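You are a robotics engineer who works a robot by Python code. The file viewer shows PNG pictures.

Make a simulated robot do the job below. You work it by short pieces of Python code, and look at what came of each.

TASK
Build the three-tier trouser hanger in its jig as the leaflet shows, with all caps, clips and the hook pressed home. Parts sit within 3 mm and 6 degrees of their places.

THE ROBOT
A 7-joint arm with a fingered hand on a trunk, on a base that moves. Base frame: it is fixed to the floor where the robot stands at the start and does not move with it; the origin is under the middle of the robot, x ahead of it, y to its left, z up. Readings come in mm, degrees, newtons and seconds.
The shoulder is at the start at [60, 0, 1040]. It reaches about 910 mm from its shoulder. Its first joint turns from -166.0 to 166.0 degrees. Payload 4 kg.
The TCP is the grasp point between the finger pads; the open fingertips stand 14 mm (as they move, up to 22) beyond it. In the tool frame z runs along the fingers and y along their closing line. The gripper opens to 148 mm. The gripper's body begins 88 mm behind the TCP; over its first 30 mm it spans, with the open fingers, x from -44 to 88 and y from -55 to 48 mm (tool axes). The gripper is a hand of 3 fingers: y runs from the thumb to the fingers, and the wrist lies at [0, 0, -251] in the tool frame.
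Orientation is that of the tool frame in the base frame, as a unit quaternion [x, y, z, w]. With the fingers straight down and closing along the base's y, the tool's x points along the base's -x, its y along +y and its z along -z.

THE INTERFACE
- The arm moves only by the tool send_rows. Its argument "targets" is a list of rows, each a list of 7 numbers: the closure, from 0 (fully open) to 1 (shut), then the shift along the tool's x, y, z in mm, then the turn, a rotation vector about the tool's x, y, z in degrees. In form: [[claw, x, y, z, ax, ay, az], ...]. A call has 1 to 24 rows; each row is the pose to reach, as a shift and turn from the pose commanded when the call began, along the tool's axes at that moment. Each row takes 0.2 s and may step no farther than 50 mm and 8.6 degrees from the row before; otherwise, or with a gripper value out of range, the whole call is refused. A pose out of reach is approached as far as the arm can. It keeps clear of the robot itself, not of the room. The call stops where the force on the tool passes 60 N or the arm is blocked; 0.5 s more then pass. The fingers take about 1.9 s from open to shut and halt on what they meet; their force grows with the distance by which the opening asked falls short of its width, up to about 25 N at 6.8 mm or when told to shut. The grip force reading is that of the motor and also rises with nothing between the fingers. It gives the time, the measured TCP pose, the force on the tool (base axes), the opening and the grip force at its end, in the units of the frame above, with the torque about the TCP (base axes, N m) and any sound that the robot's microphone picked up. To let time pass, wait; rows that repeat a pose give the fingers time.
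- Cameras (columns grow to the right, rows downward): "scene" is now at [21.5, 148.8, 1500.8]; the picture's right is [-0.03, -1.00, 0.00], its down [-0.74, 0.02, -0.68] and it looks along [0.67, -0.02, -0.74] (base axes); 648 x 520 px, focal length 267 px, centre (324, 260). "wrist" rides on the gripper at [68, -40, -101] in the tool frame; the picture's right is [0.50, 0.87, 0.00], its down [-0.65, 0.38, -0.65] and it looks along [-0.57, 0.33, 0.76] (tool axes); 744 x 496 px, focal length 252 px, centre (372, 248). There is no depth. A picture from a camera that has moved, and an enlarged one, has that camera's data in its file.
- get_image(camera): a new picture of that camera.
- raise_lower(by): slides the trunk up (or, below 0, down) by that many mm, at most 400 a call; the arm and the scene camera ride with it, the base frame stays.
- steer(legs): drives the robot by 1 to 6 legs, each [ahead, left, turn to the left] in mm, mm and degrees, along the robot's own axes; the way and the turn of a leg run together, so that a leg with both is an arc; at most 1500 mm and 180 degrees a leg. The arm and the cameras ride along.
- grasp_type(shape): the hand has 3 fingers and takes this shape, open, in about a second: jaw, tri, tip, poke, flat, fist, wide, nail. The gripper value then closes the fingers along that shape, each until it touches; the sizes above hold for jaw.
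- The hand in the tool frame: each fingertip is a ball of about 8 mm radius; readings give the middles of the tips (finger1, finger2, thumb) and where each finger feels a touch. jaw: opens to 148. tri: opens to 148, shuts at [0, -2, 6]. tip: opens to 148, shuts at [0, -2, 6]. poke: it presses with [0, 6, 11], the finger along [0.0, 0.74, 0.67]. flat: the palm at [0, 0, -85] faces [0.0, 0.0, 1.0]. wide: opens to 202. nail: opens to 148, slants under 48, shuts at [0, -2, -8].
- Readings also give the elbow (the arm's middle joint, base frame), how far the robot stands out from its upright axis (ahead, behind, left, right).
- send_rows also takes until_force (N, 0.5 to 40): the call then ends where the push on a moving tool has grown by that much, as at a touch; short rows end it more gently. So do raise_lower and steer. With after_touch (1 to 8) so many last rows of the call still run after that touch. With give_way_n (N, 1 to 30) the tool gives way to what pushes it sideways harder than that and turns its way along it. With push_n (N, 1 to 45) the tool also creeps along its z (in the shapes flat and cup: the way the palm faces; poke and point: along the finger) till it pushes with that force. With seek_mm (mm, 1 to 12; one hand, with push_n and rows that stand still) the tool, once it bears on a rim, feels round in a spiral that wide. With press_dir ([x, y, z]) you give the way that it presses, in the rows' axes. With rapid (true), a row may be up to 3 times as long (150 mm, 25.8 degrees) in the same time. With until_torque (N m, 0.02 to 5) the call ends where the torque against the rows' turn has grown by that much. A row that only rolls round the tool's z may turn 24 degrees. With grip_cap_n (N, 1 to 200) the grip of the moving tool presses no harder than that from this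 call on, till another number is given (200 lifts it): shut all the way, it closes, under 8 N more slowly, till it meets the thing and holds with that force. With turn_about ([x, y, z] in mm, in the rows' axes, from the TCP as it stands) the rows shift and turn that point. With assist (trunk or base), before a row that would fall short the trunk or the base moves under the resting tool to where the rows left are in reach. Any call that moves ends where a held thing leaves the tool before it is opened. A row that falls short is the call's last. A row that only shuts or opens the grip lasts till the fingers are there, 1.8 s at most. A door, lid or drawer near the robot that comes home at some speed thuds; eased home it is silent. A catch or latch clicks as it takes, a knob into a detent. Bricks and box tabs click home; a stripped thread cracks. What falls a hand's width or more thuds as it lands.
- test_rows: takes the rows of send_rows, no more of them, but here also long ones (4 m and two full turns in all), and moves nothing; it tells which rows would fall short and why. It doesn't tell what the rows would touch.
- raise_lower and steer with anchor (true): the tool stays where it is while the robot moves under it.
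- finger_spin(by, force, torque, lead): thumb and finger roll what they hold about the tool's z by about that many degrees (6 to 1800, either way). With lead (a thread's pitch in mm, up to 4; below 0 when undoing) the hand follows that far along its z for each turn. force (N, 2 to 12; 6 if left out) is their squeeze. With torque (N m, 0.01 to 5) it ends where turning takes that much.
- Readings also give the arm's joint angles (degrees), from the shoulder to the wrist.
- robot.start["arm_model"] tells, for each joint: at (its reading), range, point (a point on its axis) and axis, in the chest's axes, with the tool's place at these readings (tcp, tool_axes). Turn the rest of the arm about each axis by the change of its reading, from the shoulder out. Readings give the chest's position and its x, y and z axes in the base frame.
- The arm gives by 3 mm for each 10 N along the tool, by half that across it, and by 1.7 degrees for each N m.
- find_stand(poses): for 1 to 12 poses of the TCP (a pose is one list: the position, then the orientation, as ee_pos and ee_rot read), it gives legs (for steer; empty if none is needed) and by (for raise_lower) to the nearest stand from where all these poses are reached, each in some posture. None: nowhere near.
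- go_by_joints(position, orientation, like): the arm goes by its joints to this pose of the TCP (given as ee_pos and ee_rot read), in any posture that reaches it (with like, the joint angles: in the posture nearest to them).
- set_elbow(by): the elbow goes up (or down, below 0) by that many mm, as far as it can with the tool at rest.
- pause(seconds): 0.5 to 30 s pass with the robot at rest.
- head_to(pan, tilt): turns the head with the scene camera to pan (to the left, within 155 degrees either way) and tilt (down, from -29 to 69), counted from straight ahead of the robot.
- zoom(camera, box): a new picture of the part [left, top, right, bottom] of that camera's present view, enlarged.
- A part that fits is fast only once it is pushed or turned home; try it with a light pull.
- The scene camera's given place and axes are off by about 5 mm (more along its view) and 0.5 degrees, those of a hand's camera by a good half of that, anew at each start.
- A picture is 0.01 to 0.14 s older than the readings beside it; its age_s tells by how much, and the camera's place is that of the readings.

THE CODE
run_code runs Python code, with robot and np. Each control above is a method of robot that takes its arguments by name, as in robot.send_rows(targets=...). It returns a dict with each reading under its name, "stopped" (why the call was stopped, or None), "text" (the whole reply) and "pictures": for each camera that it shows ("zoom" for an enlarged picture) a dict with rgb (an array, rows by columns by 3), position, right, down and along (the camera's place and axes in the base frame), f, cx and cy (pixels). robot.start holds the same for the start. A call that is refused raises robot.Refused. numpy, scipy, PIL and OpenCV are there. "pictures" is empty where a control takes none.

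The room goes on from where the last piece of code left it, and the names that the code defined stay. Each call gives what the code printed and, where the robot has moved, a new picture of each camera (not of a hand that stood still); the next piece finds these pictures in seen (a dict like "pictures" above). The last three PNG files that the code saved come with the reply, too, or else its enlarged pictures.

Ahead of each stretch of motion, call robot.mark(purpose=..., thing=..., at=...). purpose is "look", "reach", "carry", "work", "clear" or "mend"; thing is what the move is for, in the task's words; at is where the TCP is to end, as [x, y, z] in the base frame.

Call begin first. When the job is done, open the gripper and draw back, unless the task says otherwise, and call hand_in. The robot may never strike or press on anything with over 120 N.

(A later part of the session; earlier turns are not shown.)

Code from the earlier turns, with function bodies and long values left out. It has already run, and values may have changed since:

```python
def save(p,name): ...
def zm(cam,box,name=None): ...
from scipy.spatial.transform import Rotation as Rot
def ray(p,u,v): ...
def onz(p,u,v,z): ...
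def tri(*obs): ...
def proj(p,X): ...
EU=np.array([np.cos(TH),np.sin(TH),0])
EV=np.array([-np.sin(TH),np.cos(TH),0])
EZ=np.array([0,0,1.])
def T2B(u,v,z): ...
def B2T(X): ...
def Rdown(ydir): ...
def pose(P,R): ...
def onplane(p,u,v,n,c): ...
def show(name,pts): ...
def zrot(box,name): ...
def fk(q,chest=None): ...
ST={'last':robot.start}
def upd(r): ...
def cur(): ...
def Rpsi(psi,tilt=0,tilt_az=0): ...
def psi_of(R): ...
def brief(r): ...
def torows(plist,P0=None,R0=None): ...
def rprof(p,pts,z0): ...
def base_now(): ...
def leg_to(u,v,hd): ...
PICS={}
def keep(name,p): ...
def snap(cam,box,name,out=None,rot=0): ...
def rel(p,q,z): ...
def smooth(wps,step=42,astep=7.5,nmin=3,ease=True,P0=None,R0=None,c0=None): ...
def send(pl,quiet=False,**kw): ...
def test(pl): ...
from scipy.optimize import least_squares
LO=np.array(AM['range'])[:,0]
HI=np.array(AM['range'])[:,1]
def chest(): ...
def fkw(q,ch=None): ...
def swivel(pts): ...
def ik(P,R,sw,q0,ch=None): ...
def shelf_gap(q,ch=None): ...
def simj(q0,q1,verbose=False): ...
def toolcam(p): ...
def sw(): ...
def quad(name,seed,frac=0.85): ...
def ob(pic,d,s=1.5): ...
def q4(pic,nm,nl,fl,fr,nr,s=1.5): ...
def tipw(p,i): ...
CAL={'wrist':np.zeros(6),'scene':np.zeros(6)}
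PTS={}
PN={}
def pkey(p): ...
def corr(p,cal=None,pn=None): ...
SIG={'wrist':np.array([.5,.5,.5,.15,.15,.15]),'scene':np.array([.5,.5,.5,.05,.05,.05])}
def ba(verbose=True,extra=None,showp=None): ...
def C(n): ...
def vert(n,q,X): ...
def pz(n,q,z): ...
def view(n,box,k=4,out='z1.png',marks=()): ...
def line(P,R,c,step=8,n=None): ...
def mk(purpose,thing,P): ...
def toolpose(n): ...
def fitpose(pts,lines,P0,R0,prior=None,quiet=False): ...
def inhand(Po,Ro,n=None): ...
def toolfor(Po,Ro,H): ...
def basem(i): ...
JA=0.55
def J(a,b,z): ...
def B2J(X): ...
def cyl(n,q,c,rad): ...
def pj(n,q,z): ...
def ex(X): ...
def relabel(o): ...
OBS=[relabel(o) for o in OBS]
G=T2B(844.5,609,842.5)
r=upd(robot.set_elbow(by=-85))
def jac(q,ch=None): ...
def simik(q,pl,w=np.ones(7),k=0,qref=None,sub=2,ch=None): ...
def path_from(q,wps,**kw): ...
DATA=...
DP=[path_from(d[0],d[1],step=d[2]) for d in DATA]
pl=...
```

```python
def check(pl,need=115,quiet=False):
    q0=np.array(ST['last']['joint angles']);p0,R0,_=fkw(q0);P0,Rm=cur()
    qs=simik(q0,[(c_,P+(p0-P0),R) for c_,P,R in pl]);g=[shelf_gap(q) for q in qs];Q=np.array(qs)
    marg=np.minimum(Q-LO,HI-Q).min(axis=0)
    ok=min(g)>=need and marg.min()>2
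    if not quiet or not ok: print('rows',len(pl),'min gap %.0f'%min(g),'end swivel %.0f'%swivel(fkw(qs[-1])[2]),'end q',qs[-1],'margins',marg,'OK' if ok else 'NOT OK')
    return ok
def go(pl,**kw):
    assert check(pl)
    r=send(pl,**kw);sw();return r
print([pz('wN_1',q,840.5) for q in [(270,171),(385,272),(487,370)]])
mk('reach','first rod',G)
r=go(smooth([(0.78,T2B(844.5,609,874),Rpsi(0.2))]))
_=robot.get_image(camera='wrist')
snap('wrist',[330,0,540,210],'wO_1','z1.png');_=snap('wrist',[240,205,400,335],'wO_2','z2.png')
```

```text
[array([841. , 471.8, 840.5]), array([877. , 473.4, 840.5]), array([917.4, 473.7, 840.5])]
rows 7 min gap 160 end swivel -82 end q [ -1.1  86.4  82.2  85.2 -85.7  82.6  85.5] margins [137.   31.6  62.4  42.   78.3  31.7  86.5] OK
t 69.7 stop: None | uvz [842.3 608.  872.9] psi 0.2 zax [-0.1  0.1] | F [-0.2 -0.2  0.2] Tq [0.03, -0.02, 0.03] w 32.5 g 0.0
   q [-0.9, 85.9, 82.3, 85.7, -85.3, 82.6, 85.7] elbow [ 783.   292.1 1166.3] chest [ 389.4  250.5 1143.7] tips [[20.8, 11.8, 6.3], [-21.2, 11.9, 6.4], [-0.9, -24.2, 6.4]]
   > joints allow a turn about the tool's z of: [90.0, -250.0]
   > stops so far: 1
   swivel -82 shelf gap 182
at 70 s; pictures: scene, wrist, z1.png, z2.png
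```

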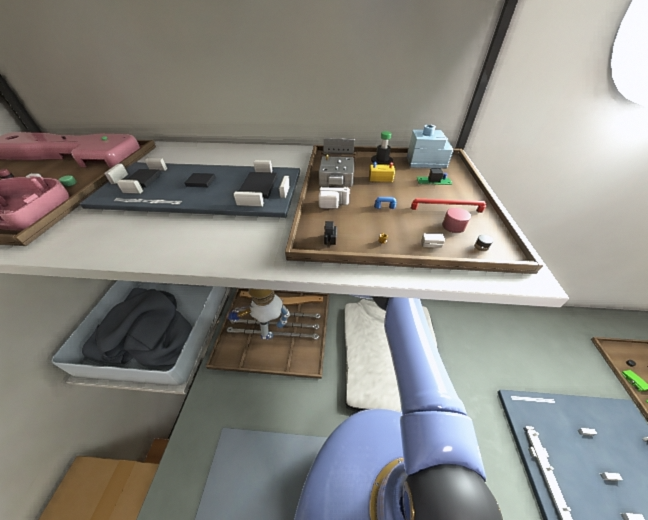

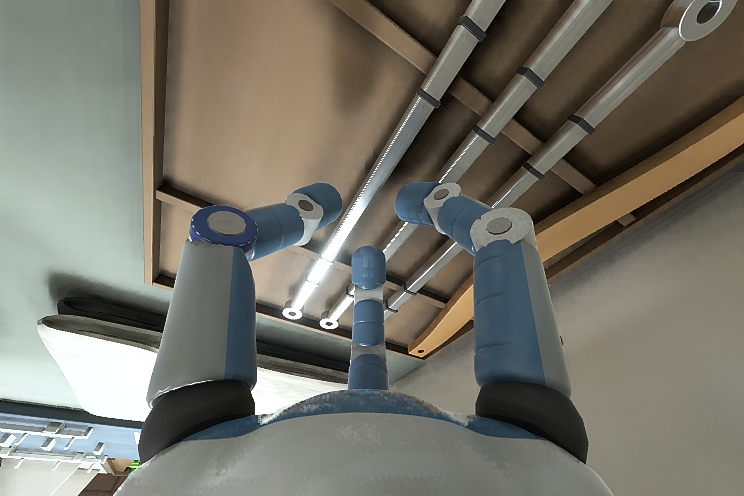

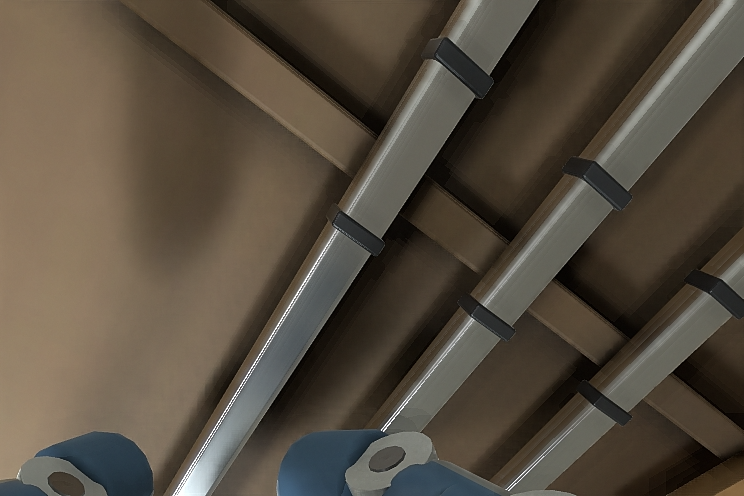

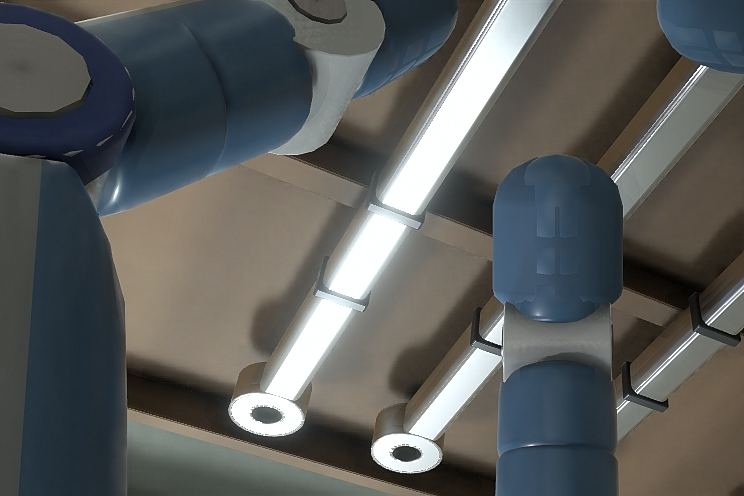

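```python
for z in (841.4,842.4):
    print(z,[pz('wO_1',q,z) for q in [(463,68),(358,232)]],[pz('wO_2',q,z) for q in [(395,216),(341,299)]],pz('wO_2',(266,415),z-1))
print('collar corners',[pz('wO_1',q,841.5) for q in [(442,37),(494,81),(482,99),(434,57)]])
print('rod far-side silhouette',[pz('wO_1',q,839.8) for q in [(538,0),(425,175),(212,492)]],'near-side bottom',[pz('wO_1',q,831.5) for q in [(459,0),(354,178),(165,492)]])
view('wO_1',(300,10,520,270),3,'z1.png');view('wO_2',(210,160,450,450),2,'z2.png')
snap('wrist',[620,0,744,90],'wO_3','z3.png')
```

```text
841.4 [array([841.6, 698.4, 841.4]), array([841.6, 670.2, 841.4])] [array([842.4, 549.1, 841.4]), array([842.3, 521.1, 841.4])] [842.4 471.6 840.4]
842.4 [array([841.3, 698.3, 842.4]), array([841.3, 670.3, 842.4])] [array([842.1, 550. , 842.4]), array([842. , 522.3, 842.4])] [842.2 473.2 841.4]
collar corners [array([835.7, 699.5, 841.5]), array([847.4, 699.9, 841.5]), array([847.4, 697.1, 841.5]), array([836.3, 697. , 841.5])]
rod far-side silhouette [array([846.5, 711. , 839.8]), array([847. , 683.9, 839.8]), array([846.6, 603.2, 839.8])] near-side bottom [array([837.1, 706.1, 831.5]), array([837.5, 676.8, 831.5]), array([837.6, 592. , 831.5])]
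at 70 s; pictures: z1.png, z2.png, z3.png
```

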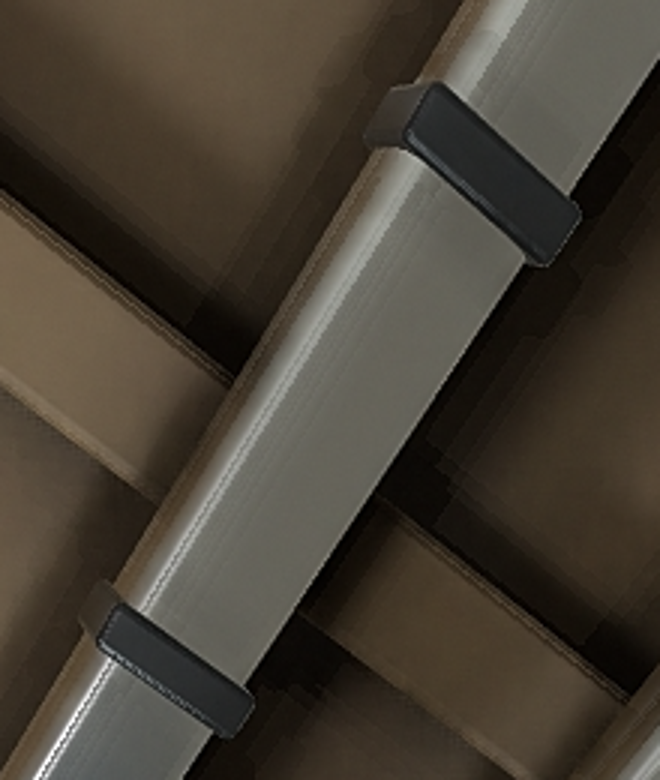

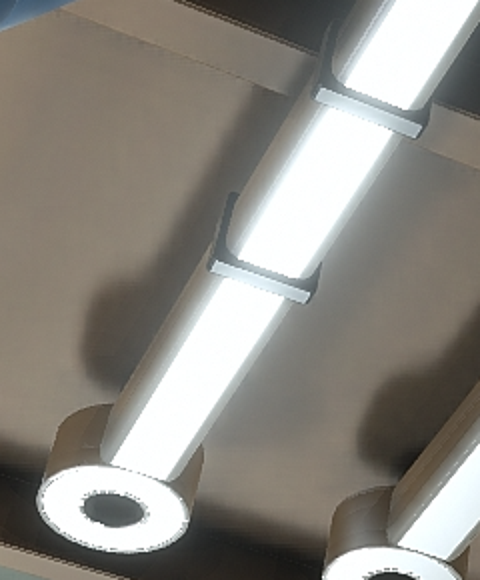

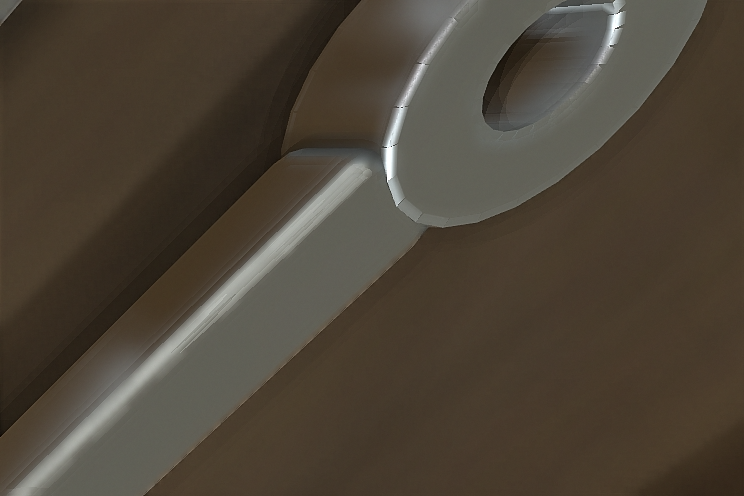

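```python
def grab(G,RG,c,thing,cap=12,hover=20,lift=(6,18,36,50),dest=None,wmin=6):
    mk('reach',thing,G)
    r=send(smooth([(c,G+EZ*hover,RG),(c,G,RG)] if cur()[0][2]>G[2]+hover+4 else [(c,G,RG)],step=8,ease=False),until_force=2.5)
    P,R=cur()
    if P[2]>G[2]+3: print('stopped high');return r
    dz=0.4 if r['stopped'] else 0
    r=send([(1,P+EZ*dz,R)]*2,grip_cap_n=cap)
    k=0
    while r['grasp_force']<0.6*cap and k<2:
        r=upd(robot.pause(seconds=0.6));brief(r);k+=1
    if r['grasp_force']>0.5*cap and lift:
        mk('carry',thing,dest if dest is not None else P+EZ*50)
        P,R=cur();r=send([(1,P+EZ*h,R) for h in lift])
    return r
r=grab(T2B(848,609.7,842.3),Rpsi(0.25),0.78,'first rod',dest=J(32.6+6,0,865))
_=robot.get_image(camera='wrist')
snap('wrist',[330,0,540,210],'wP_1','z1.png');_=snap('wrist',[230,225,400,385],'wP_2','z2.png');_=snap('scene',[215,295,330,365],'sP','z3.png')
```

```text
t 71.5 stop: None | uvz [849.8 609.8 842.8] psi 0.2 zax [0.  0.2] | F [-0.3 -0.5 -0.1] Tq [0.01, 0.03, 0.03] w 32.5 g 0.2
   q [-1.8, 87.9, 79.5, 83.5, -86.8, 79.7, 84.5] elbow [ 787.2  292.8 1151.2] chest [ 389.3  250.5 1143.7] tips [[20.8, 11.8, 6.3], [-21.2, 11.9, 6.4], [-0.9, -24.2, 6.4]]
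   > joints allow a turn about the tool's z of: [90.0, -250.0]
   > stops so far: 1
t 73.0 stop: None | uvz [850.  609.9 842.9] psi 0.2 zax [0.  0.2] | F [-0.3 -0.8  0.1] Tq [0.01, 0.04, -0.02] w 10.2 g 6.7
   q [-1.8, 87.9, 79.5, 83.4, -86.8, 79.7, 84.5] elbow [ 787.2  292.8 1151.2] chest [ 389.3  250.6 1143.7] tips [[11.0, 7.4, 5.9], [-8.1, 6.1, 7.8], [-0.3, -17.0, 5.8]]
   > mean force: [0.06, 0.12, -0.01]
   > touch: [-, [-8.2, -1.6, 8.3], [-0.3, -11.5, 5.9]]
   > joints allow a turn about the tool's z of: [90.0, -250.0]
   > stops so far: 1
t 73.5 stop: None | uvz [849.9 609.9 842.6] psi 0.2 zax [0.  0.2] | F [-0.1 -0.8 -0.2] Tq [-0.0, -0.02, 0.04] w 11.1 g 12.3
   q [-1.8, 87.9, 79.5, 83.5, -86.8, 79.7, 84.5] elbow [ 787.2  292.8 1151.2] chest [ 389.3  250.6 1143.7] tips [[7.0, 5.3, 3.9], [-4.1, 5.6, 4.8], [0.1, -16.2, 6.2]]
   > mean force: [-0.06, -0.13, -0.06]
   > touch: [-, [-2.0, 1.9, 4.4], [0.3, -11.3, 5.3]]
   > stops so far: 1
t 74.7 stop: None | uvz [850.6 610.7 894. ] psi 0.2 zax [0.  0.2] | F [-0.1  0.4 -1.7] Tq [0.03, 0.0, 0.01] w 11.1 g 11.7
   q [-1.3, 84.1, 83.3, 84.0, -83.5, 83.8, 84.3] elbow [ 781.1  295.3 1174.9] chest [ 389.3  250.6 1144.2] tips [[7.0, 5.3, 3.9], [-4.1, 5.6, 4.8], [0.1, -16.2, 6.2]]
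   > touch: [-, [-1.6, 2.3, 4.3], [-0.2, -11.1, 4.4]]
   > joints allow a turn about the tool's z of: [90.0, -250.0]
   > stops so far: 1
at 75 s; pictures: scene, wrist, z1.png, z2.png, z3.png
```

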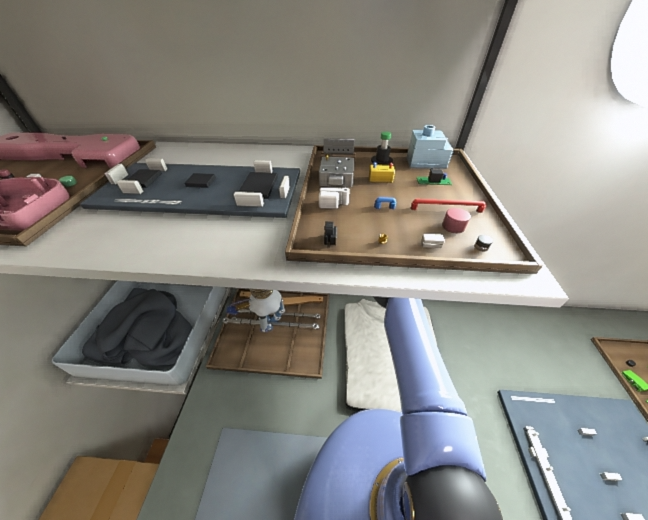

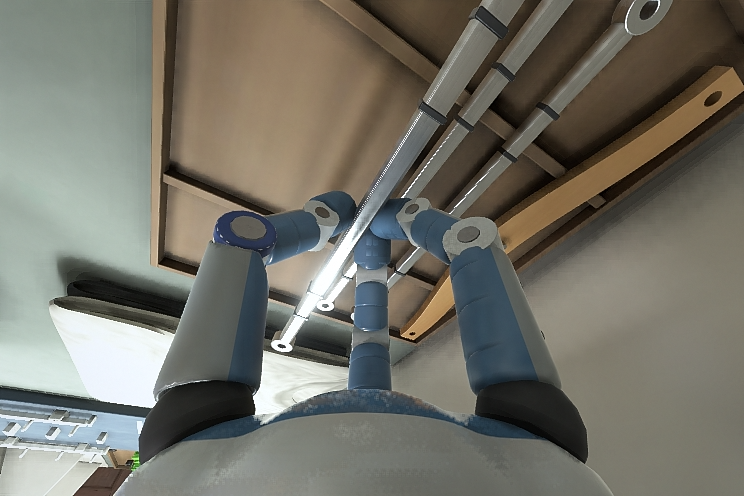

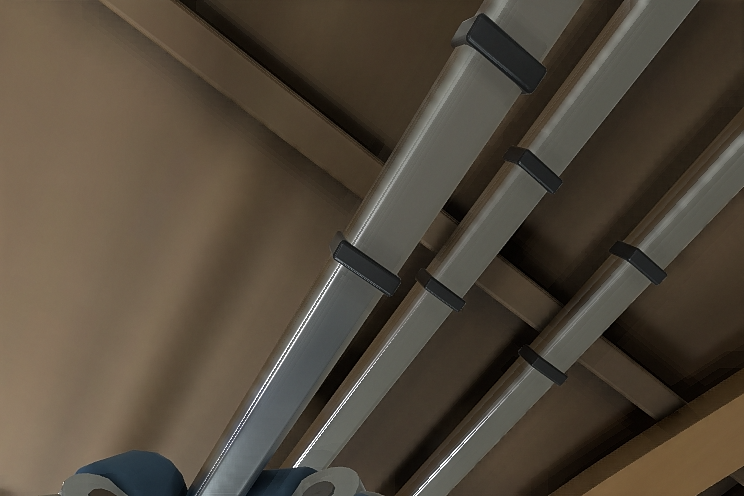

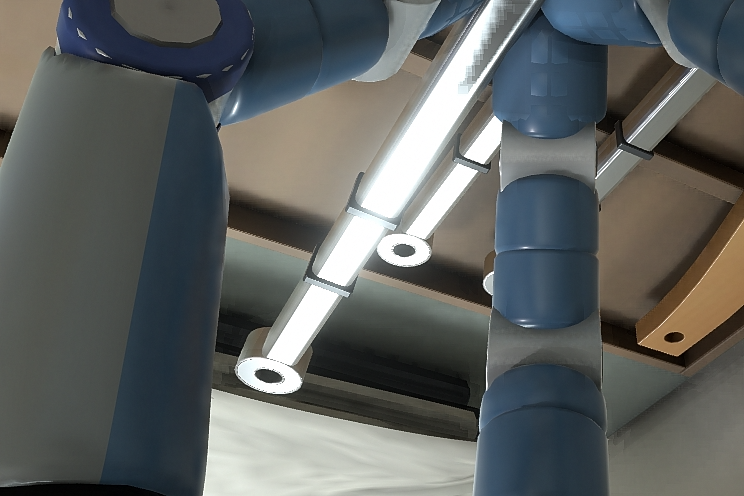

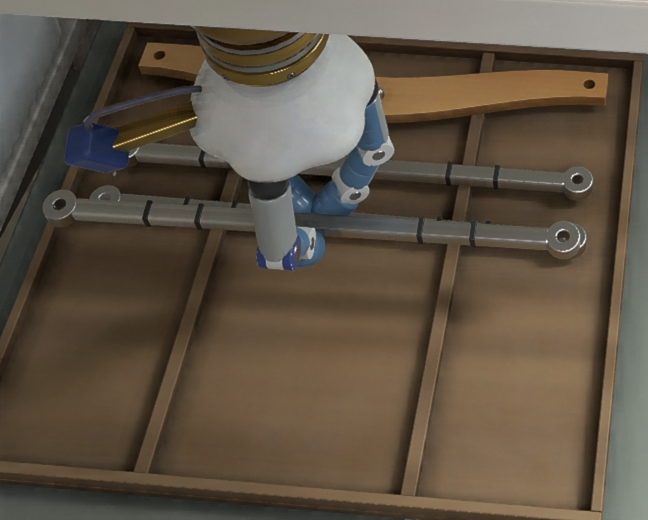

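```python
def rodpts(n1,c88,c60,n2,m60,m88,eye):
    o=[]
    if c88: o.append((n1,(88.6,0,-1),*c88,2.5))
    if c60: o.append((n1,(60.5,0,-1),*c60,2.5))
    if m60: o.append((n2,(-60.5,0,-1),*m60,2))
    if m88: o.append((n2,(-88.6,0,-1),*m88,2))
    if eye: o.append((n2,(-138.1,0,0),*eye,1.5))
    return o
P,R=cur()
pts=rodpts('wP_1',(507,53),(368,268),'wP_2',(371,219),(326,286),(267,376))
Po,Ro=fitpose(pts,[],P,R,prior=[20,20,20,3,20,20]);H=inhand(Po,Ro)
print('scene eyes',proj(C('sP'),Po+Ro@[138.1,0,0]),proj(C('sP'),Po+Ro@[-138.1,0,0]))
Po,Ro=fitpose(pts+[('sP',(138.1,0,0),59,204,1.5),('sP',(-138.1,0,0),564,236,1.5)],[],P,R,prior=[20,20,20,3,20,20]);H=inhand(Po,Ro)
```

```text
fit [-0.4 -6.1  2.3 -0.   0.5 -1. ] sd [0.2 0.2 0.6 3.  0.3 0.1] res [ 0.1  0.1 -0.1 -0.1 -0.2 -0.1  0.3  0.2 -0.  -0.  -0.  -0.3  0.1 -0.
  0.  -0. ]
in hand [-0.4 -6.1  2.3] [-0.   0.5 -1. ]
scene eyes [ 58.5 204.6] [563.3 238. ]
fit [-0.4 -6.1  2.3 -0.2  0.5 -1. ] sd [0.2 0.2 0.5 3.  0.3 0.1] res [ 0.1  0.2 -0.1 -0.  -0.1  0.   0.4  0.3  0.2  0.2 -0.3  0.4 -0.4  1.2
 -0.  -0.3  0.1 -0.1  0.  -0. ]
in hand [-0.4 -6.1  2.3] [-0.2  0.5 -1. ]
at 75 s; pictures: none, as the robot has not moved
```

```python
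def seat(i,z): return J([-97.8,-32.6,32.6,97.8][i]+0.6,-0.8,z)
Rrod=Rpsi(JA+0.1)
Pt,Rt=toolfor(seat(2,886),Rrod,H);print(B2T(Pt))
mk('carry','first rod',Pt-EZ*23)
pl=smooth([(1,T2B(875,330,903),Rpsi(0)),(1,T2B(790,-20,903),Rpsi(0)),(1,Pt+EU*40+EV*12+EZ*10,Rt),(1,Pt,Rt)],step=46)
r=go(pl)
_=robot.get_image(camera='wrist')
snap('wrist',[330,0,540,210],'wQ_1','z1.png');_=snap('wrist',[245,250,355,365],'wQ_2','z2.png');_=snap('scene',[510,425,648,520],'sQ','z3.png')
```

```text
[ 563.6 -216.9  888.2]
rows 23 min gap 158 end swivel -81 end q [124.6  83.9  83.8 100.5 -85.6  82.8 -24.4] margins [39.4 34.1 61.2 31.1 78.4 31.3 88.2] OK
t 79.8 stop: None | uvz [ 565.1 -219.5  890. ] psi -0.2 zax [-0.1 -0.6] | F [-0.3  0.6 -0.1] Tq [-0.01, 0.01, 0.0] w 10.7 g 12.2
   q [124.5, 84.2, 84.5, 100.1, -85.7, 83.4, -24.9] elbow [ 289.3  -48.9 1173.2] chest [ 389.3  250.3 1143.2] tips [[7.0, 5.3, 3.9], [-4.1, 5.6, 4.8], [0.1, -16.2, 6.2]]
   > touch: [-, [-1.7, 2.4, 5.2], [-0.2, -10.7, 4.9]]
   > joints allow a turn about the tool's z of: [200.0, -140.0]
   > stops so far: 1
   swivel -82 shelf gap 261
at 80 s; pictures: scene, wrist, z1.png, z2.png, z3.png
```

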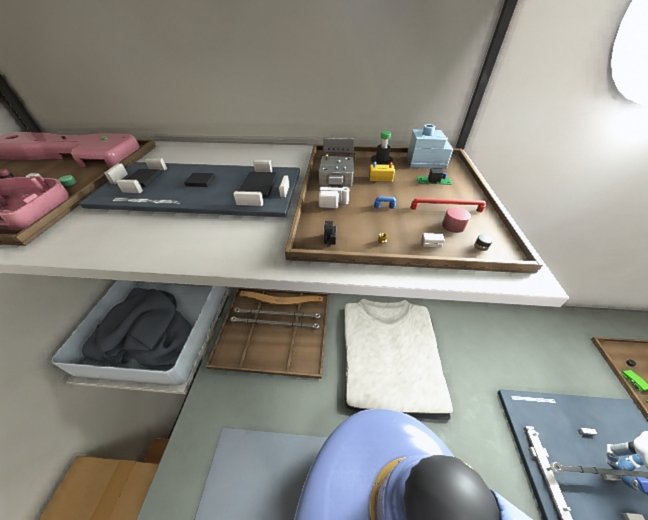

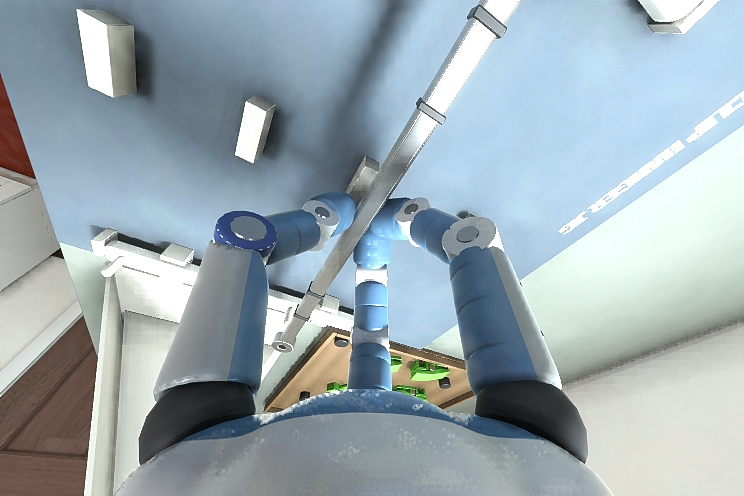

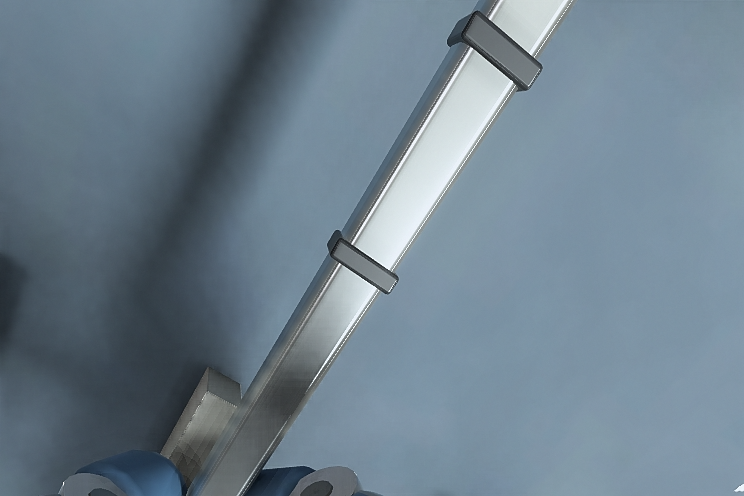

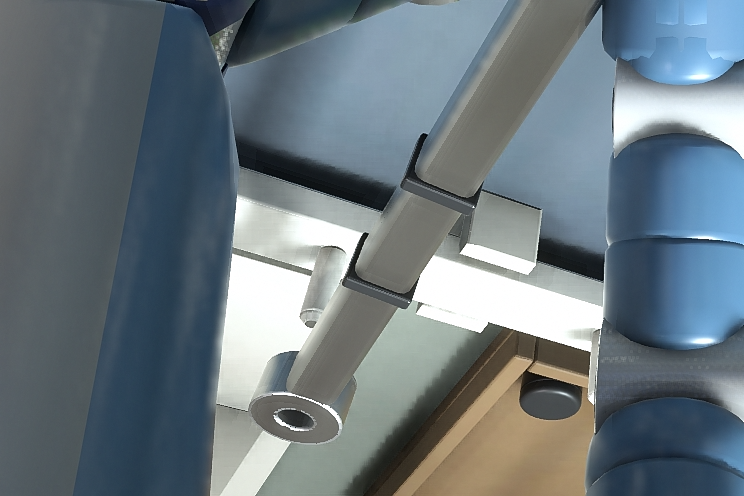

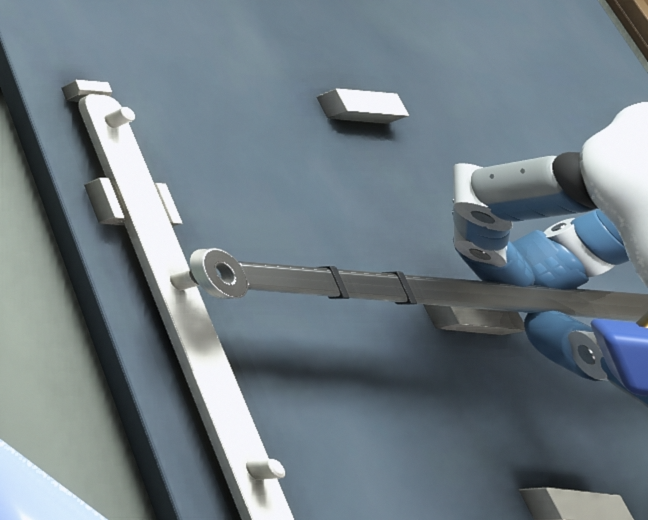

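```python
snap('wrist',[60,0,300,170],'wQ_3','z1.png');_=snap('wrist',[70,215,200,300],'wQ_4','z2.png')
def locate(obs,quiet=False):
    """obs: (pic, world point or name, u, v, sigma); sets the pose error of that camera pose"""
    key=pkey(PICS[obs[0][0]]);sig=SIG[key[0]]*(1.5 if key[0]=='wrist' else 2)
    def f(x):
        res=[(proj(corr(PICS[n],CAL,{key:x}),PTS[X] if isinstance(X,str) else X)-[u,v])/s for n,X,u,v,s in obs]
        return np.concatenate(res+[x/sig])
    s=least_squares(f,np.zeros(6));PN[key]=s.x
    if not quiet: print('pose error',np.round(B2T(s.x[:3]),2).tolist(),np.round(B2T(s.x[3:]),2).tolist(),'res',s.fun[:-6])
def true_tool(n):
    P,R=toolpose(n);e=PN.get(pkey(PICS[n]),np.zeros(6));return P+e[:3],Rot.from_rotvec(np.radians(e[3:])).as_matrix()@R
PTS['R0']=J(-97.2,-139,869);PTS['R1']=J(-32.1,-139,869);PTS['L0']=J(-97.3,137.3,869)
for k in ('s1nl','s1fl','s1fr','s1nr','s2nl','s2fl','s2fr','s2nr'): print(k,proj(C('wQ_3'),PTS[k]))
print('R0',proj(C('wQ_4'),PTS['R0']),'R2',proj(C('wQ_2'),PTS['R2']),'df_fl',proj(C('wQ_2'),PTS['df_fl']),'df_fr',proj(C('wQ_2'),PTS['df_fr']))
print([(k,proj(C('sQ'),PTS[k])) for k in ('L3','L1','s4fl','s4nr','s2fl')])
```

```text
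s1nl [82.7 31.8]
s1fl [167.4  79.4]
s1fr [185.  288.8]
s1nr [113.9 254.5]
s2nl [571.6 298.4]
s2fl [630.8 328.9]
s2fr [590.  479.7]
s2nr [538.8 454.4]
R0 [213.  346.1] R2 [318.3 322.6] df_fl [543.7 266.3] df_fr [487.3 333.6]
[('L3', array([127.4, 112.8])), ('L1', array([277. , 466.1])), ('s4fl', array([333.4,  87.1])), ('s4nr', array([407.4, 115.5])), ('s2fl', array([542.7, 485.6]))]
at 80 s; pictures: z1.png, z2.png
```

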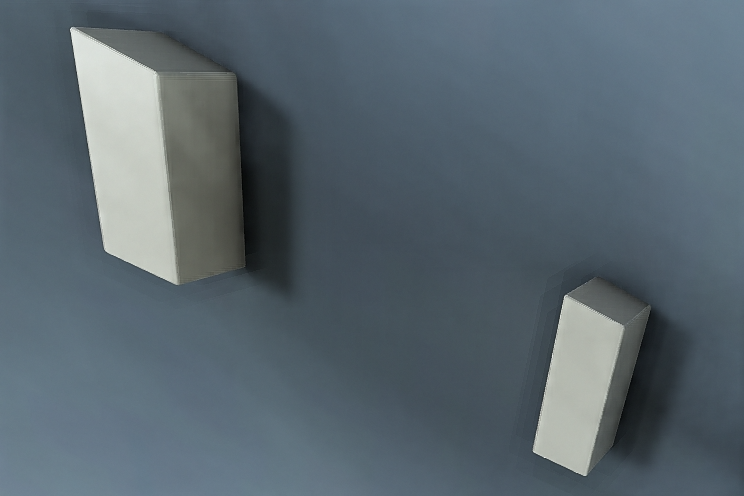

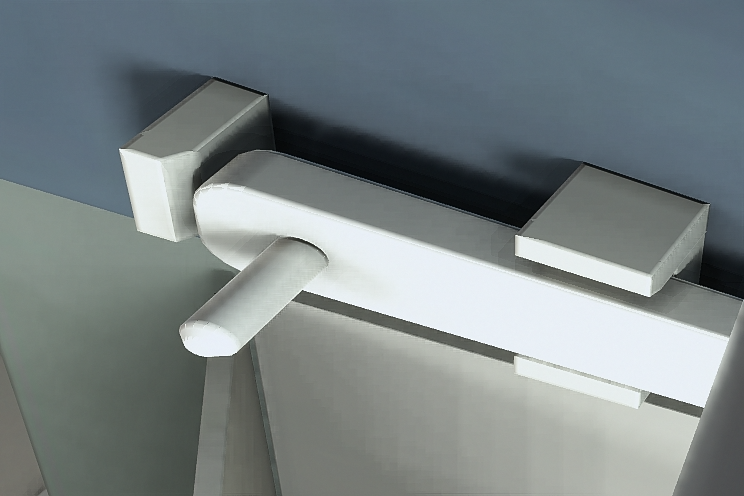

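```python
locate([('wQ_3','s1nl',70,27,2.5),('wQ_3','s1fl',157,72,2.5),('wQ_3','s1fr',178,285,2.5),('wQ_3','s1nr',105,251,2.5),('wQ_3','s2nl',565,295,2),('wQ_3','s2fl',624,325,2),('wQ_3','s2fr',586,476,2),('wQ_3','s2nr',533,451,2),('wQ_4','R0',204,349,4),('wQ_2','R2',310,322,2),('wQ_2','df_fl',536,262,2),('wQ_2','df_fr',481,332,2),('wQ_4','dn_nl',515,235,3),('wQ_4','dn_fl',651,275,3),('wQ_4','dn_nr',515,380,3),('wQ_4','dn_fr',640,409,3)])
locate([('sQ','L3',129,115,1.5),('sQ','L1',279,469,1.5),('sQ','s4fl',335,89,1.5),('sQ','s4nr',409,116,1.5),('sQ','s2fl',545,488,1.5),('sQ','cf_fl',100,178,2)])
Pw,Rw=true_tool('wQ_1')
pts=rodpts('wQ_1',(503,51),(365,266),'wQ_2',(437,198),(377,294),(294,418))+[('sQ',(138.1,0,0),226,273,1.5)]
def rodfit(pts,lines=[]):
    Po,Ro=fitpose(pts,lines,Pw,Rw,prior=[20,20,20,3,20,20]);t=Rw.T@(Po-Pw);Q=Rw.T@Ro
    print('in hand',t,Rot.from_matrix(Q).as_rotvec(degrees=True));print('eyes',B2J(Po+Ro@[138.1,0,0]),B2J(Po+Ro@[-138.1,0,0]));return Po,Ro,(t,Q)
Po,Ro,H=rodfit(pts)
col=[('wQ_1',(90,-5.8,-1),474,11,3),('wQ_1',(90,5.8,-1),543,67,3),('wQ_1',(87.2,5.8,-1),528,92,3),('wQ_1',(87.2,-5.8,-1),461,37,3),('wQ_2',(-62,-5.8,-1),401,188,2.5),('wQ_2',(-62,5.8,-1),469,215,2.5),('wQ_2',(-90,-5.8,-1),343,285,2.5),('wQ_2',(-90,5.8,-1),408,308,2.5)]
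_=rodfit(pts+col)
print([B2J(PTS[k]) for k in ('L2','R2')])
```

```text
pose error [0.98, 0.0, 0.31] [0.14, -0.19, 0.02] res [ 0.7 -0.2  0.1  1.  -0.8  0.1 -0.3 -0.  -0.1 -0.1  0.2  0.2 -0.9  0.5
 -0.2  0.3 -1.2 -0.8  1.5 -0.3  1.4  1.2  0.8  0.1  0.1 -0.3  0.3  0.6
 -0.6 -2.4 -0.7 -0.1]
pose error [0.3, 0.05, -0.08] [0.02, -0.03, 0.0] res [-0.1 -0.4 -0.  -0.3 -0.  -0.2  0.1  0.8 -0.  -0.   0.1  0.2]
fit [ 0.7 -8.3  2.5 -0.2  0.1 -1.3] sd [0.2 0.2 0.3 3.  0.2 0.1] res [ 0.2  0.3  0.5 -0.   0.2 -0.1 -0.2 -0.7 -0.   0.5  0.3  0.6  0.  -0.4
  0.1 -0.1  0.  -0.1]
in hand [ 0.7 -8.3  2.5] [-0.2  0.1 -1.3]
eyes [ 32.  135.8 887. ] [  34.9 -140.4  888.5]
fit [ 0.7 -8.1  2.8 -2.9  0.1 -1.3] sd [0.1 0.1 0.2 1.7 0.2 0.1] res [-0.2  0.6  0.4 -0.1  0.5 -0.5  0.1 -0.9  0.6  0.5 -0.1  0.5  0.7 -0.7
  0.3  0.6 -0.3  0.5 -0.3 -0.4 -1.3  0.5  0.6  0.3 -1.   0.1 -0.1 -0.2
  0.  -0.4  0.1 -1.   0.  -0.1]
in hand [ 0.7 -8.1  2.8] [-2.9  0.1 -1.3]
eyes [ 32.1 135.7 886.6] [  35.1 -140.4  888.4]
[array([ 33. , 137.4, 868.9]), array([  33.1, -139. ,  869. ])]
at 80 s; pictures: none, as the robot has not moved
```

```python
for n in ('wA_1','wB_1','wC_1','wD_1','wE_1','wE_1b','wF_1','wG_1','wH_1','wI_1','wJ_1','wK_1','wL_1','wM_1','wN_1','wO_1','wP_1','wQ_1'):
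    tc=toolcam(PICS[n]);print(n,tc['position'],np.round(tc['right'],4).tolist(),np.round(tc['along'],4).tolist())
r=robot.get_image(camera='wrist');print(r.keys());print(r['text'])
```

```text
wA_1 [  69.2  -39.8 -101.1] [0.4986, 0.8669, 0.0023] [-0.5666, 0.324, 0.7575]
wB_1 [  67.1  -39.3 -102.3] [0.5004, 0.8657, 0.0012] [-0.5676, 0.3271, 0.7556]
wC_1 [  69.2  -39.  -102.6] [0.4998, 0.8661, 0.0001] [-0.5672, 0.3272, 0.7557]
wD_1 [  68.6  -38.9 -101.5] [0.5001, 0.866, 0.0013] [-0.5675, 0.3266, 0.7558]
wE_1 [  71.7  -40.4 -101.2] [0.5001, 0.866, 0.0018] [-0.568, 0.3265, 0.7555]
wE_1b [  71.6  -40.4 -101.2] [0.5002, 0.8659, 0.0009] [-0.5674, 0.3271, 0.7557]
wF_1 [  67.3  -39.6 -102.3] [0.501, 0.8654, 0.0005] [-0.5658, 0.3271, 0.7569]
wG_1 [  66.3  -40.  -101.2] [0.5016, 0.865, 0.0019] [-0.5667, 0.327, 0.7562]
wH_1 [  68.9  -40.1 -101.1] [0.4993, 0.8664, 0.0001] [-0.5671, 0.3266, 0.7562]
wI_1 [  69.8  -37.7 -101.8] [0.501, 0.8655, 0.0011] [-0.5672, 0.3274, 0.7557]
wJ_1 [  70.   -41.1 -101.7] [0.502, 0.8649, 0.0019] [-0.5673, 0.3276, 0.7556]
wK_1 [  68.7  -41.5 -101.7] [0.5007, 0.8657, 0.0001] [-0.5655, 0.327, 0.7571]
wL_1 [  68.9  -39.6 -101.7] [0.4987, 0.8667, -0.0017] [-0.5672, 0.3279, 0.7555]
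wM_1 [  67.8  -41.9 -102.7] [0.4992, 0.8666, 0.001] [-0.5669, 0.3256, 0.7568]
wN_1 [  68.5  -40.2 -102.1] [0.5004, 0.8658, 0.0009] [-0.5653, 0.3259, 0.7577]
wO_1 [  68.3  -37.2 -102.9] [0.4994, 0.8663, -0.0024] [-0.5663, 0.3285, 0.7559]
wP_1 [  67.3  -39.4 -100.9] [0.5004, 0.8658, -0.0025] [-0.565, 0.3287, 0.7567]
wQ_1 [  68.4  -41.6 -101. ] [0.5018, 0.865, -0.0005] [-0.5653, 0.3284, 0.7567]
dict_keys(['stopped', 'text', 'taken', 'pictures'])
taken
at 80 s; pictures: none, as the robot has not moved
```

```python
MP=np.array([68.4,-39.5,-101.4]);_r=np.array([0.5,np.sqrt(3)/2,0]);_a=np.array([-0.5667,0.3272,0.7562]);_a-=_r*(_a@_r);_a/=np.linalg.norm(_a);MA=np.column_stack([_r,np.cross(_a,_r),_a])
def pic_tool(p):
    A=np.column_stack([p['right'],p['down'],p['along']]).astype(float);U,_,Vt=np.linalg.svd(A);R=U@Vt@MA.T
    return np.array(p['position'])-R@MP,R
def true_tool(n):
    p=PICS[n];P,R=pic_tool(p);e=PN.get(pkey(p),np.zeros(6));Q=Rot.from_rotvec(np.radians(e[3:])).as_matrix();piv=np.array(p['ee_pos'])
    return piv+Q@(P-piv)+e[:3],Q@R
def cur():
    r=ST['last']
    if ST.get('est_for') is not r:
        p=robot.get_image(camera='wrist')['pictures']['wrist'];P1,R1=pic_tool(p)
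        P2=np.array(r['ee_pos'],float);R2=Rot.from_quat(r['ee_rot']).as_matrix()
        ST['est']=(0.55*P1+0.45*P2,Rot.from_matrix([R1,R2]).mean([0.65,0.35]).as_matrix());ST['est_for']=r
    return ST['est'][0].copy(),ST['est'][1].copy()
def adopt(n):
    ST['est']=true_tool(n);ST['est_for']=ST['last'];return cur()
Pw,Rw=adopt('wQ_1')
Po,Ro,H=rodfit(pts+col)
def pinmid(i,z):
    a=(B2J(PTS['L%d'%i])+B2J(PTS['R%d'%i]))/2;return J(a[0],a[1],z)
Rrod=Rpsi(JA+0.02)
# keep half of the uncertain roll
Ht=(H[0],Rot.from_rotvec(Rot.from_matrix(H[1]).as_rotvec()*[0.5,1,1]).as_matrix())
Pt,Rt=toolfor(pinmid(2,862.4),Rrod,Ht);print(B2T(Pt),B2T(Pw))
pl=[(1,Pt+EZ*h,Rt) for h in (21.5,19.5,18,16.5,15,13,11,8,5,2.5,0.5,-1)]
r=send(pl,until_force=2.0)
P,R=cur();print('rod top now',B2J(P+R@H[0]))
snap('wrist',[330,0,540,210],'wR_1','z1.png');_=snap('wrist',[245,250,355,365],'wR_2','z2.png');_=snap('scene',[510,425,648,520],'sR','z3.png')
```

```text
fit [ 0.5 -6.2  2.3 -2.9  0.  -1.2] sd [0.1 0.1 0.2 1.7 0.2 0.1] res [-0.2  0.6  0.4 -0.1  0.5 -0.5  0.1 -0.9  0.6  0.5 -0.1  0.5  0.7 -0.7
  0.3  0.6 -0.3  0.5 -0.3 -0.4 -1.3  0.5  0.6  0.3 -1.   0.1 -0.1 -0.2
  0.  -0.3  0.1 -1.   0.  -0.1]
in hand [ 0.5 -6.2  2.3] [-2.9  0.  -1.2]
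eyes [ 32.1 135.7 886.6] [  35.1 -140.4  888.4]
[ 563.6 -217.8  864.5] [ 564.1 -219.3  889.8]
t 82.5 stop: None | uvz [ 563.4 -217.2  864.3] psi -1.0 zax [-1.7 -0.6] | F [-0.6  1.4  1.8] Tq [0.01, 0.03, 0.01] w 10.7 g 12.2
   q [123.3, 85.1, 81.1, 100.0, -87.9, 81.7, -22.8] elbow [ 296.3  -48.6 1168.7] chest [ 389.2  250.4 1143.2] tips [[7.4, 5.4, 2.9], [-4.1, 5.6, 4.8], [0.1, -16.2, 6.2]]
   > touch: [-, [-1.5, 2.3, 5.0], [-0.4, -10.6, 4.5]]
   > joints allow a turn about the tool's z of: [190.0, -140.0]
   > stops so far: 1
rod top now [ 32.9  -0.3 862.3]
at 82 s; pictures: scene, wrist, z1.png, z2.png, z3.png
```

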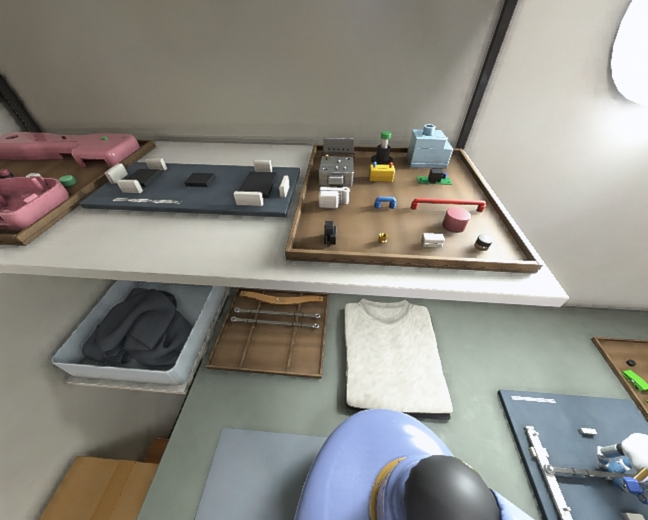

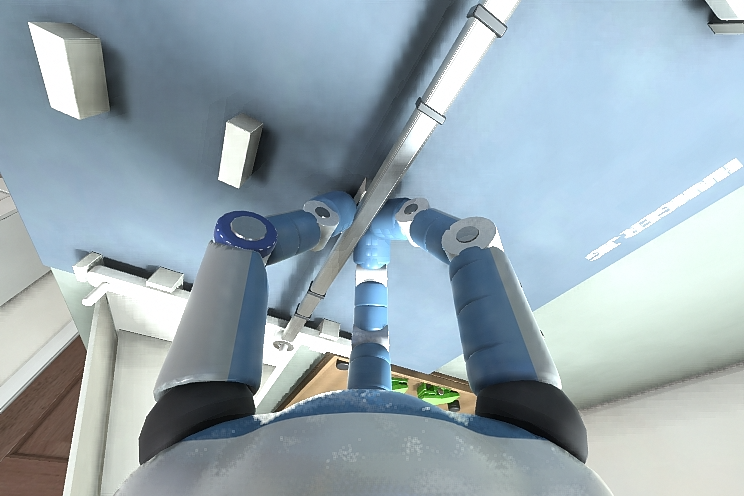

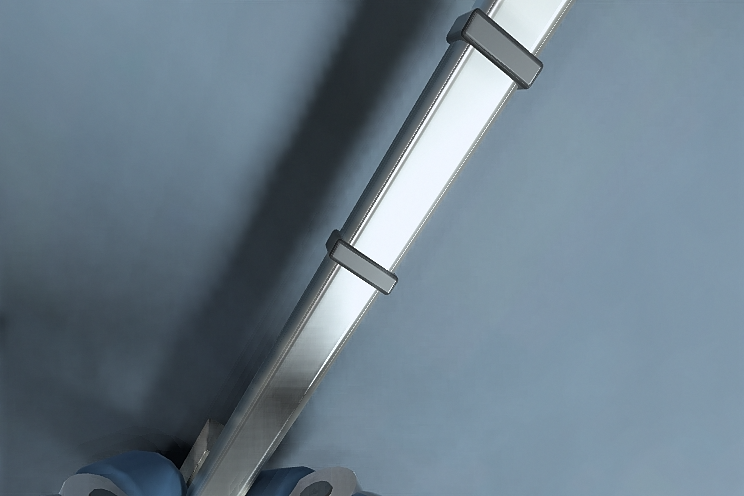

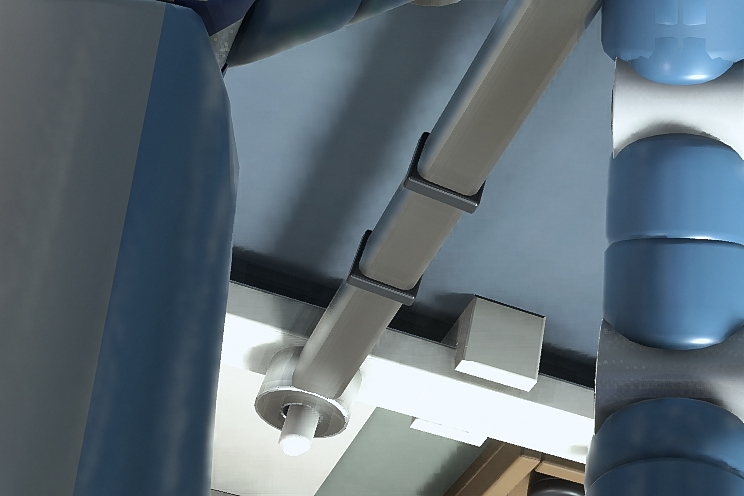

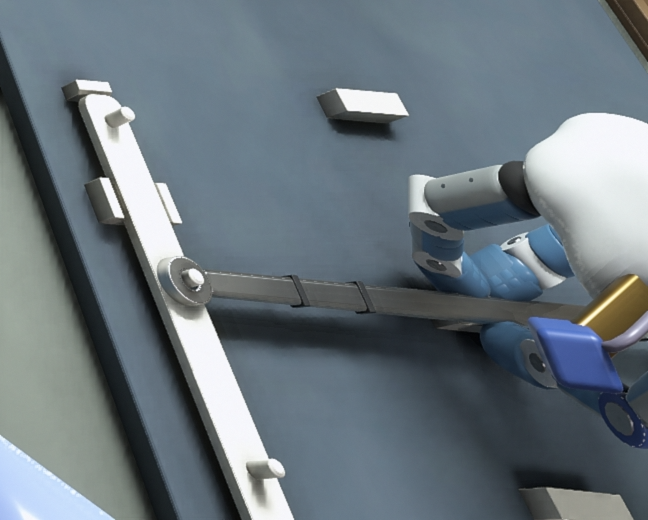

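```python
def release(thing,c=0.78,up=10):
    P,R=cur();mk('clear',thing,P+EZ*up)
    return send([(c,P,R),(c,P+EZ*up*0.35,R),(c,P+EZ*up,R)],quiet=True)
def release_go(thing,c,nxt,G,wps,step=46,up=(5,16)):
    """open, rise and flow on to the next grasp"""
    P,R=cur();mk('clear',thing,P+EZ*up[-1])
    pre=[(c,P,R)]+[(c,P+EZ*h,R) for h in up]
    rest=smooth(wps,step=step,P0=pre[-1][1],R0=R,c0=c)
    assert check(pre+rest)
    r=send(pre,quiet=True)
    if r['stopped']: brief(r);return r
    mk('reach',nxt,G)
    r=go(smooth(wps,step=step));return r
G=T2B(882.5,610.7,842.3)
r=release_go('first rod',0.78,'second rod',G,[(0.78,T2B(640,-170,903),Rpsi(0)),(0.78,T2B(820,10,905),Rpsi(0)),(0.78,T2B(895,330,900),Rpsi(0)),(0.78,G+EZ*32,Rpsi(0.3))])
_=robot.get_image(camera='wrist')
snap('wrist',[330,0,540,210],'wS_1','z1.png');_=snap('wrist',[240,205,400,335],'wS_2','z2.png');_=snap('scene',[510,425,648,520],'sS','z3.png')
```

```text
rows 26 min gap 163 end swivel -81 end q [ -3.2  86.3  81.9  75.9 -84.4  83.1  78.1] margins [40.5 31.7 61.4 35.3 76.1 31.2 93.8] OK
rows 23 min gap 165 end swivel -82 end q [ -3.2  86.7  82.5  75.9 -84.9  83.5  78.2] margins [42.  31.3 60.9 35.2 77.8 30.6 93.7] OK
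t 89.5 stop: None | uvz [880.3 612.  879.1] psi 0.5 zax [0. 0.] | F [-0.4 -0.4 -0.9] Tq [-0.02, 0.0, -0.03] w 32.8 g 0.1
   q [-2.9, 86.2, 82.5, 76.8, -84.6, 83.4, 78.7] elbow [ 778.7  300.6 1164. ] chest [ 388.1  249.8 1146.1] tips [[20.8, 12.2, 5.7], [-21.1, 12.9, 6.3], [0.6, -24.6, 5.9]]
   > joints allow a turn about the tool's z of: [90.0, -250.0]
   > stops so far: 1
   swivel -82 shelf gap 181
at 89 s; pictures: scene, wrist, z1.png, z2.png, z3.png
```

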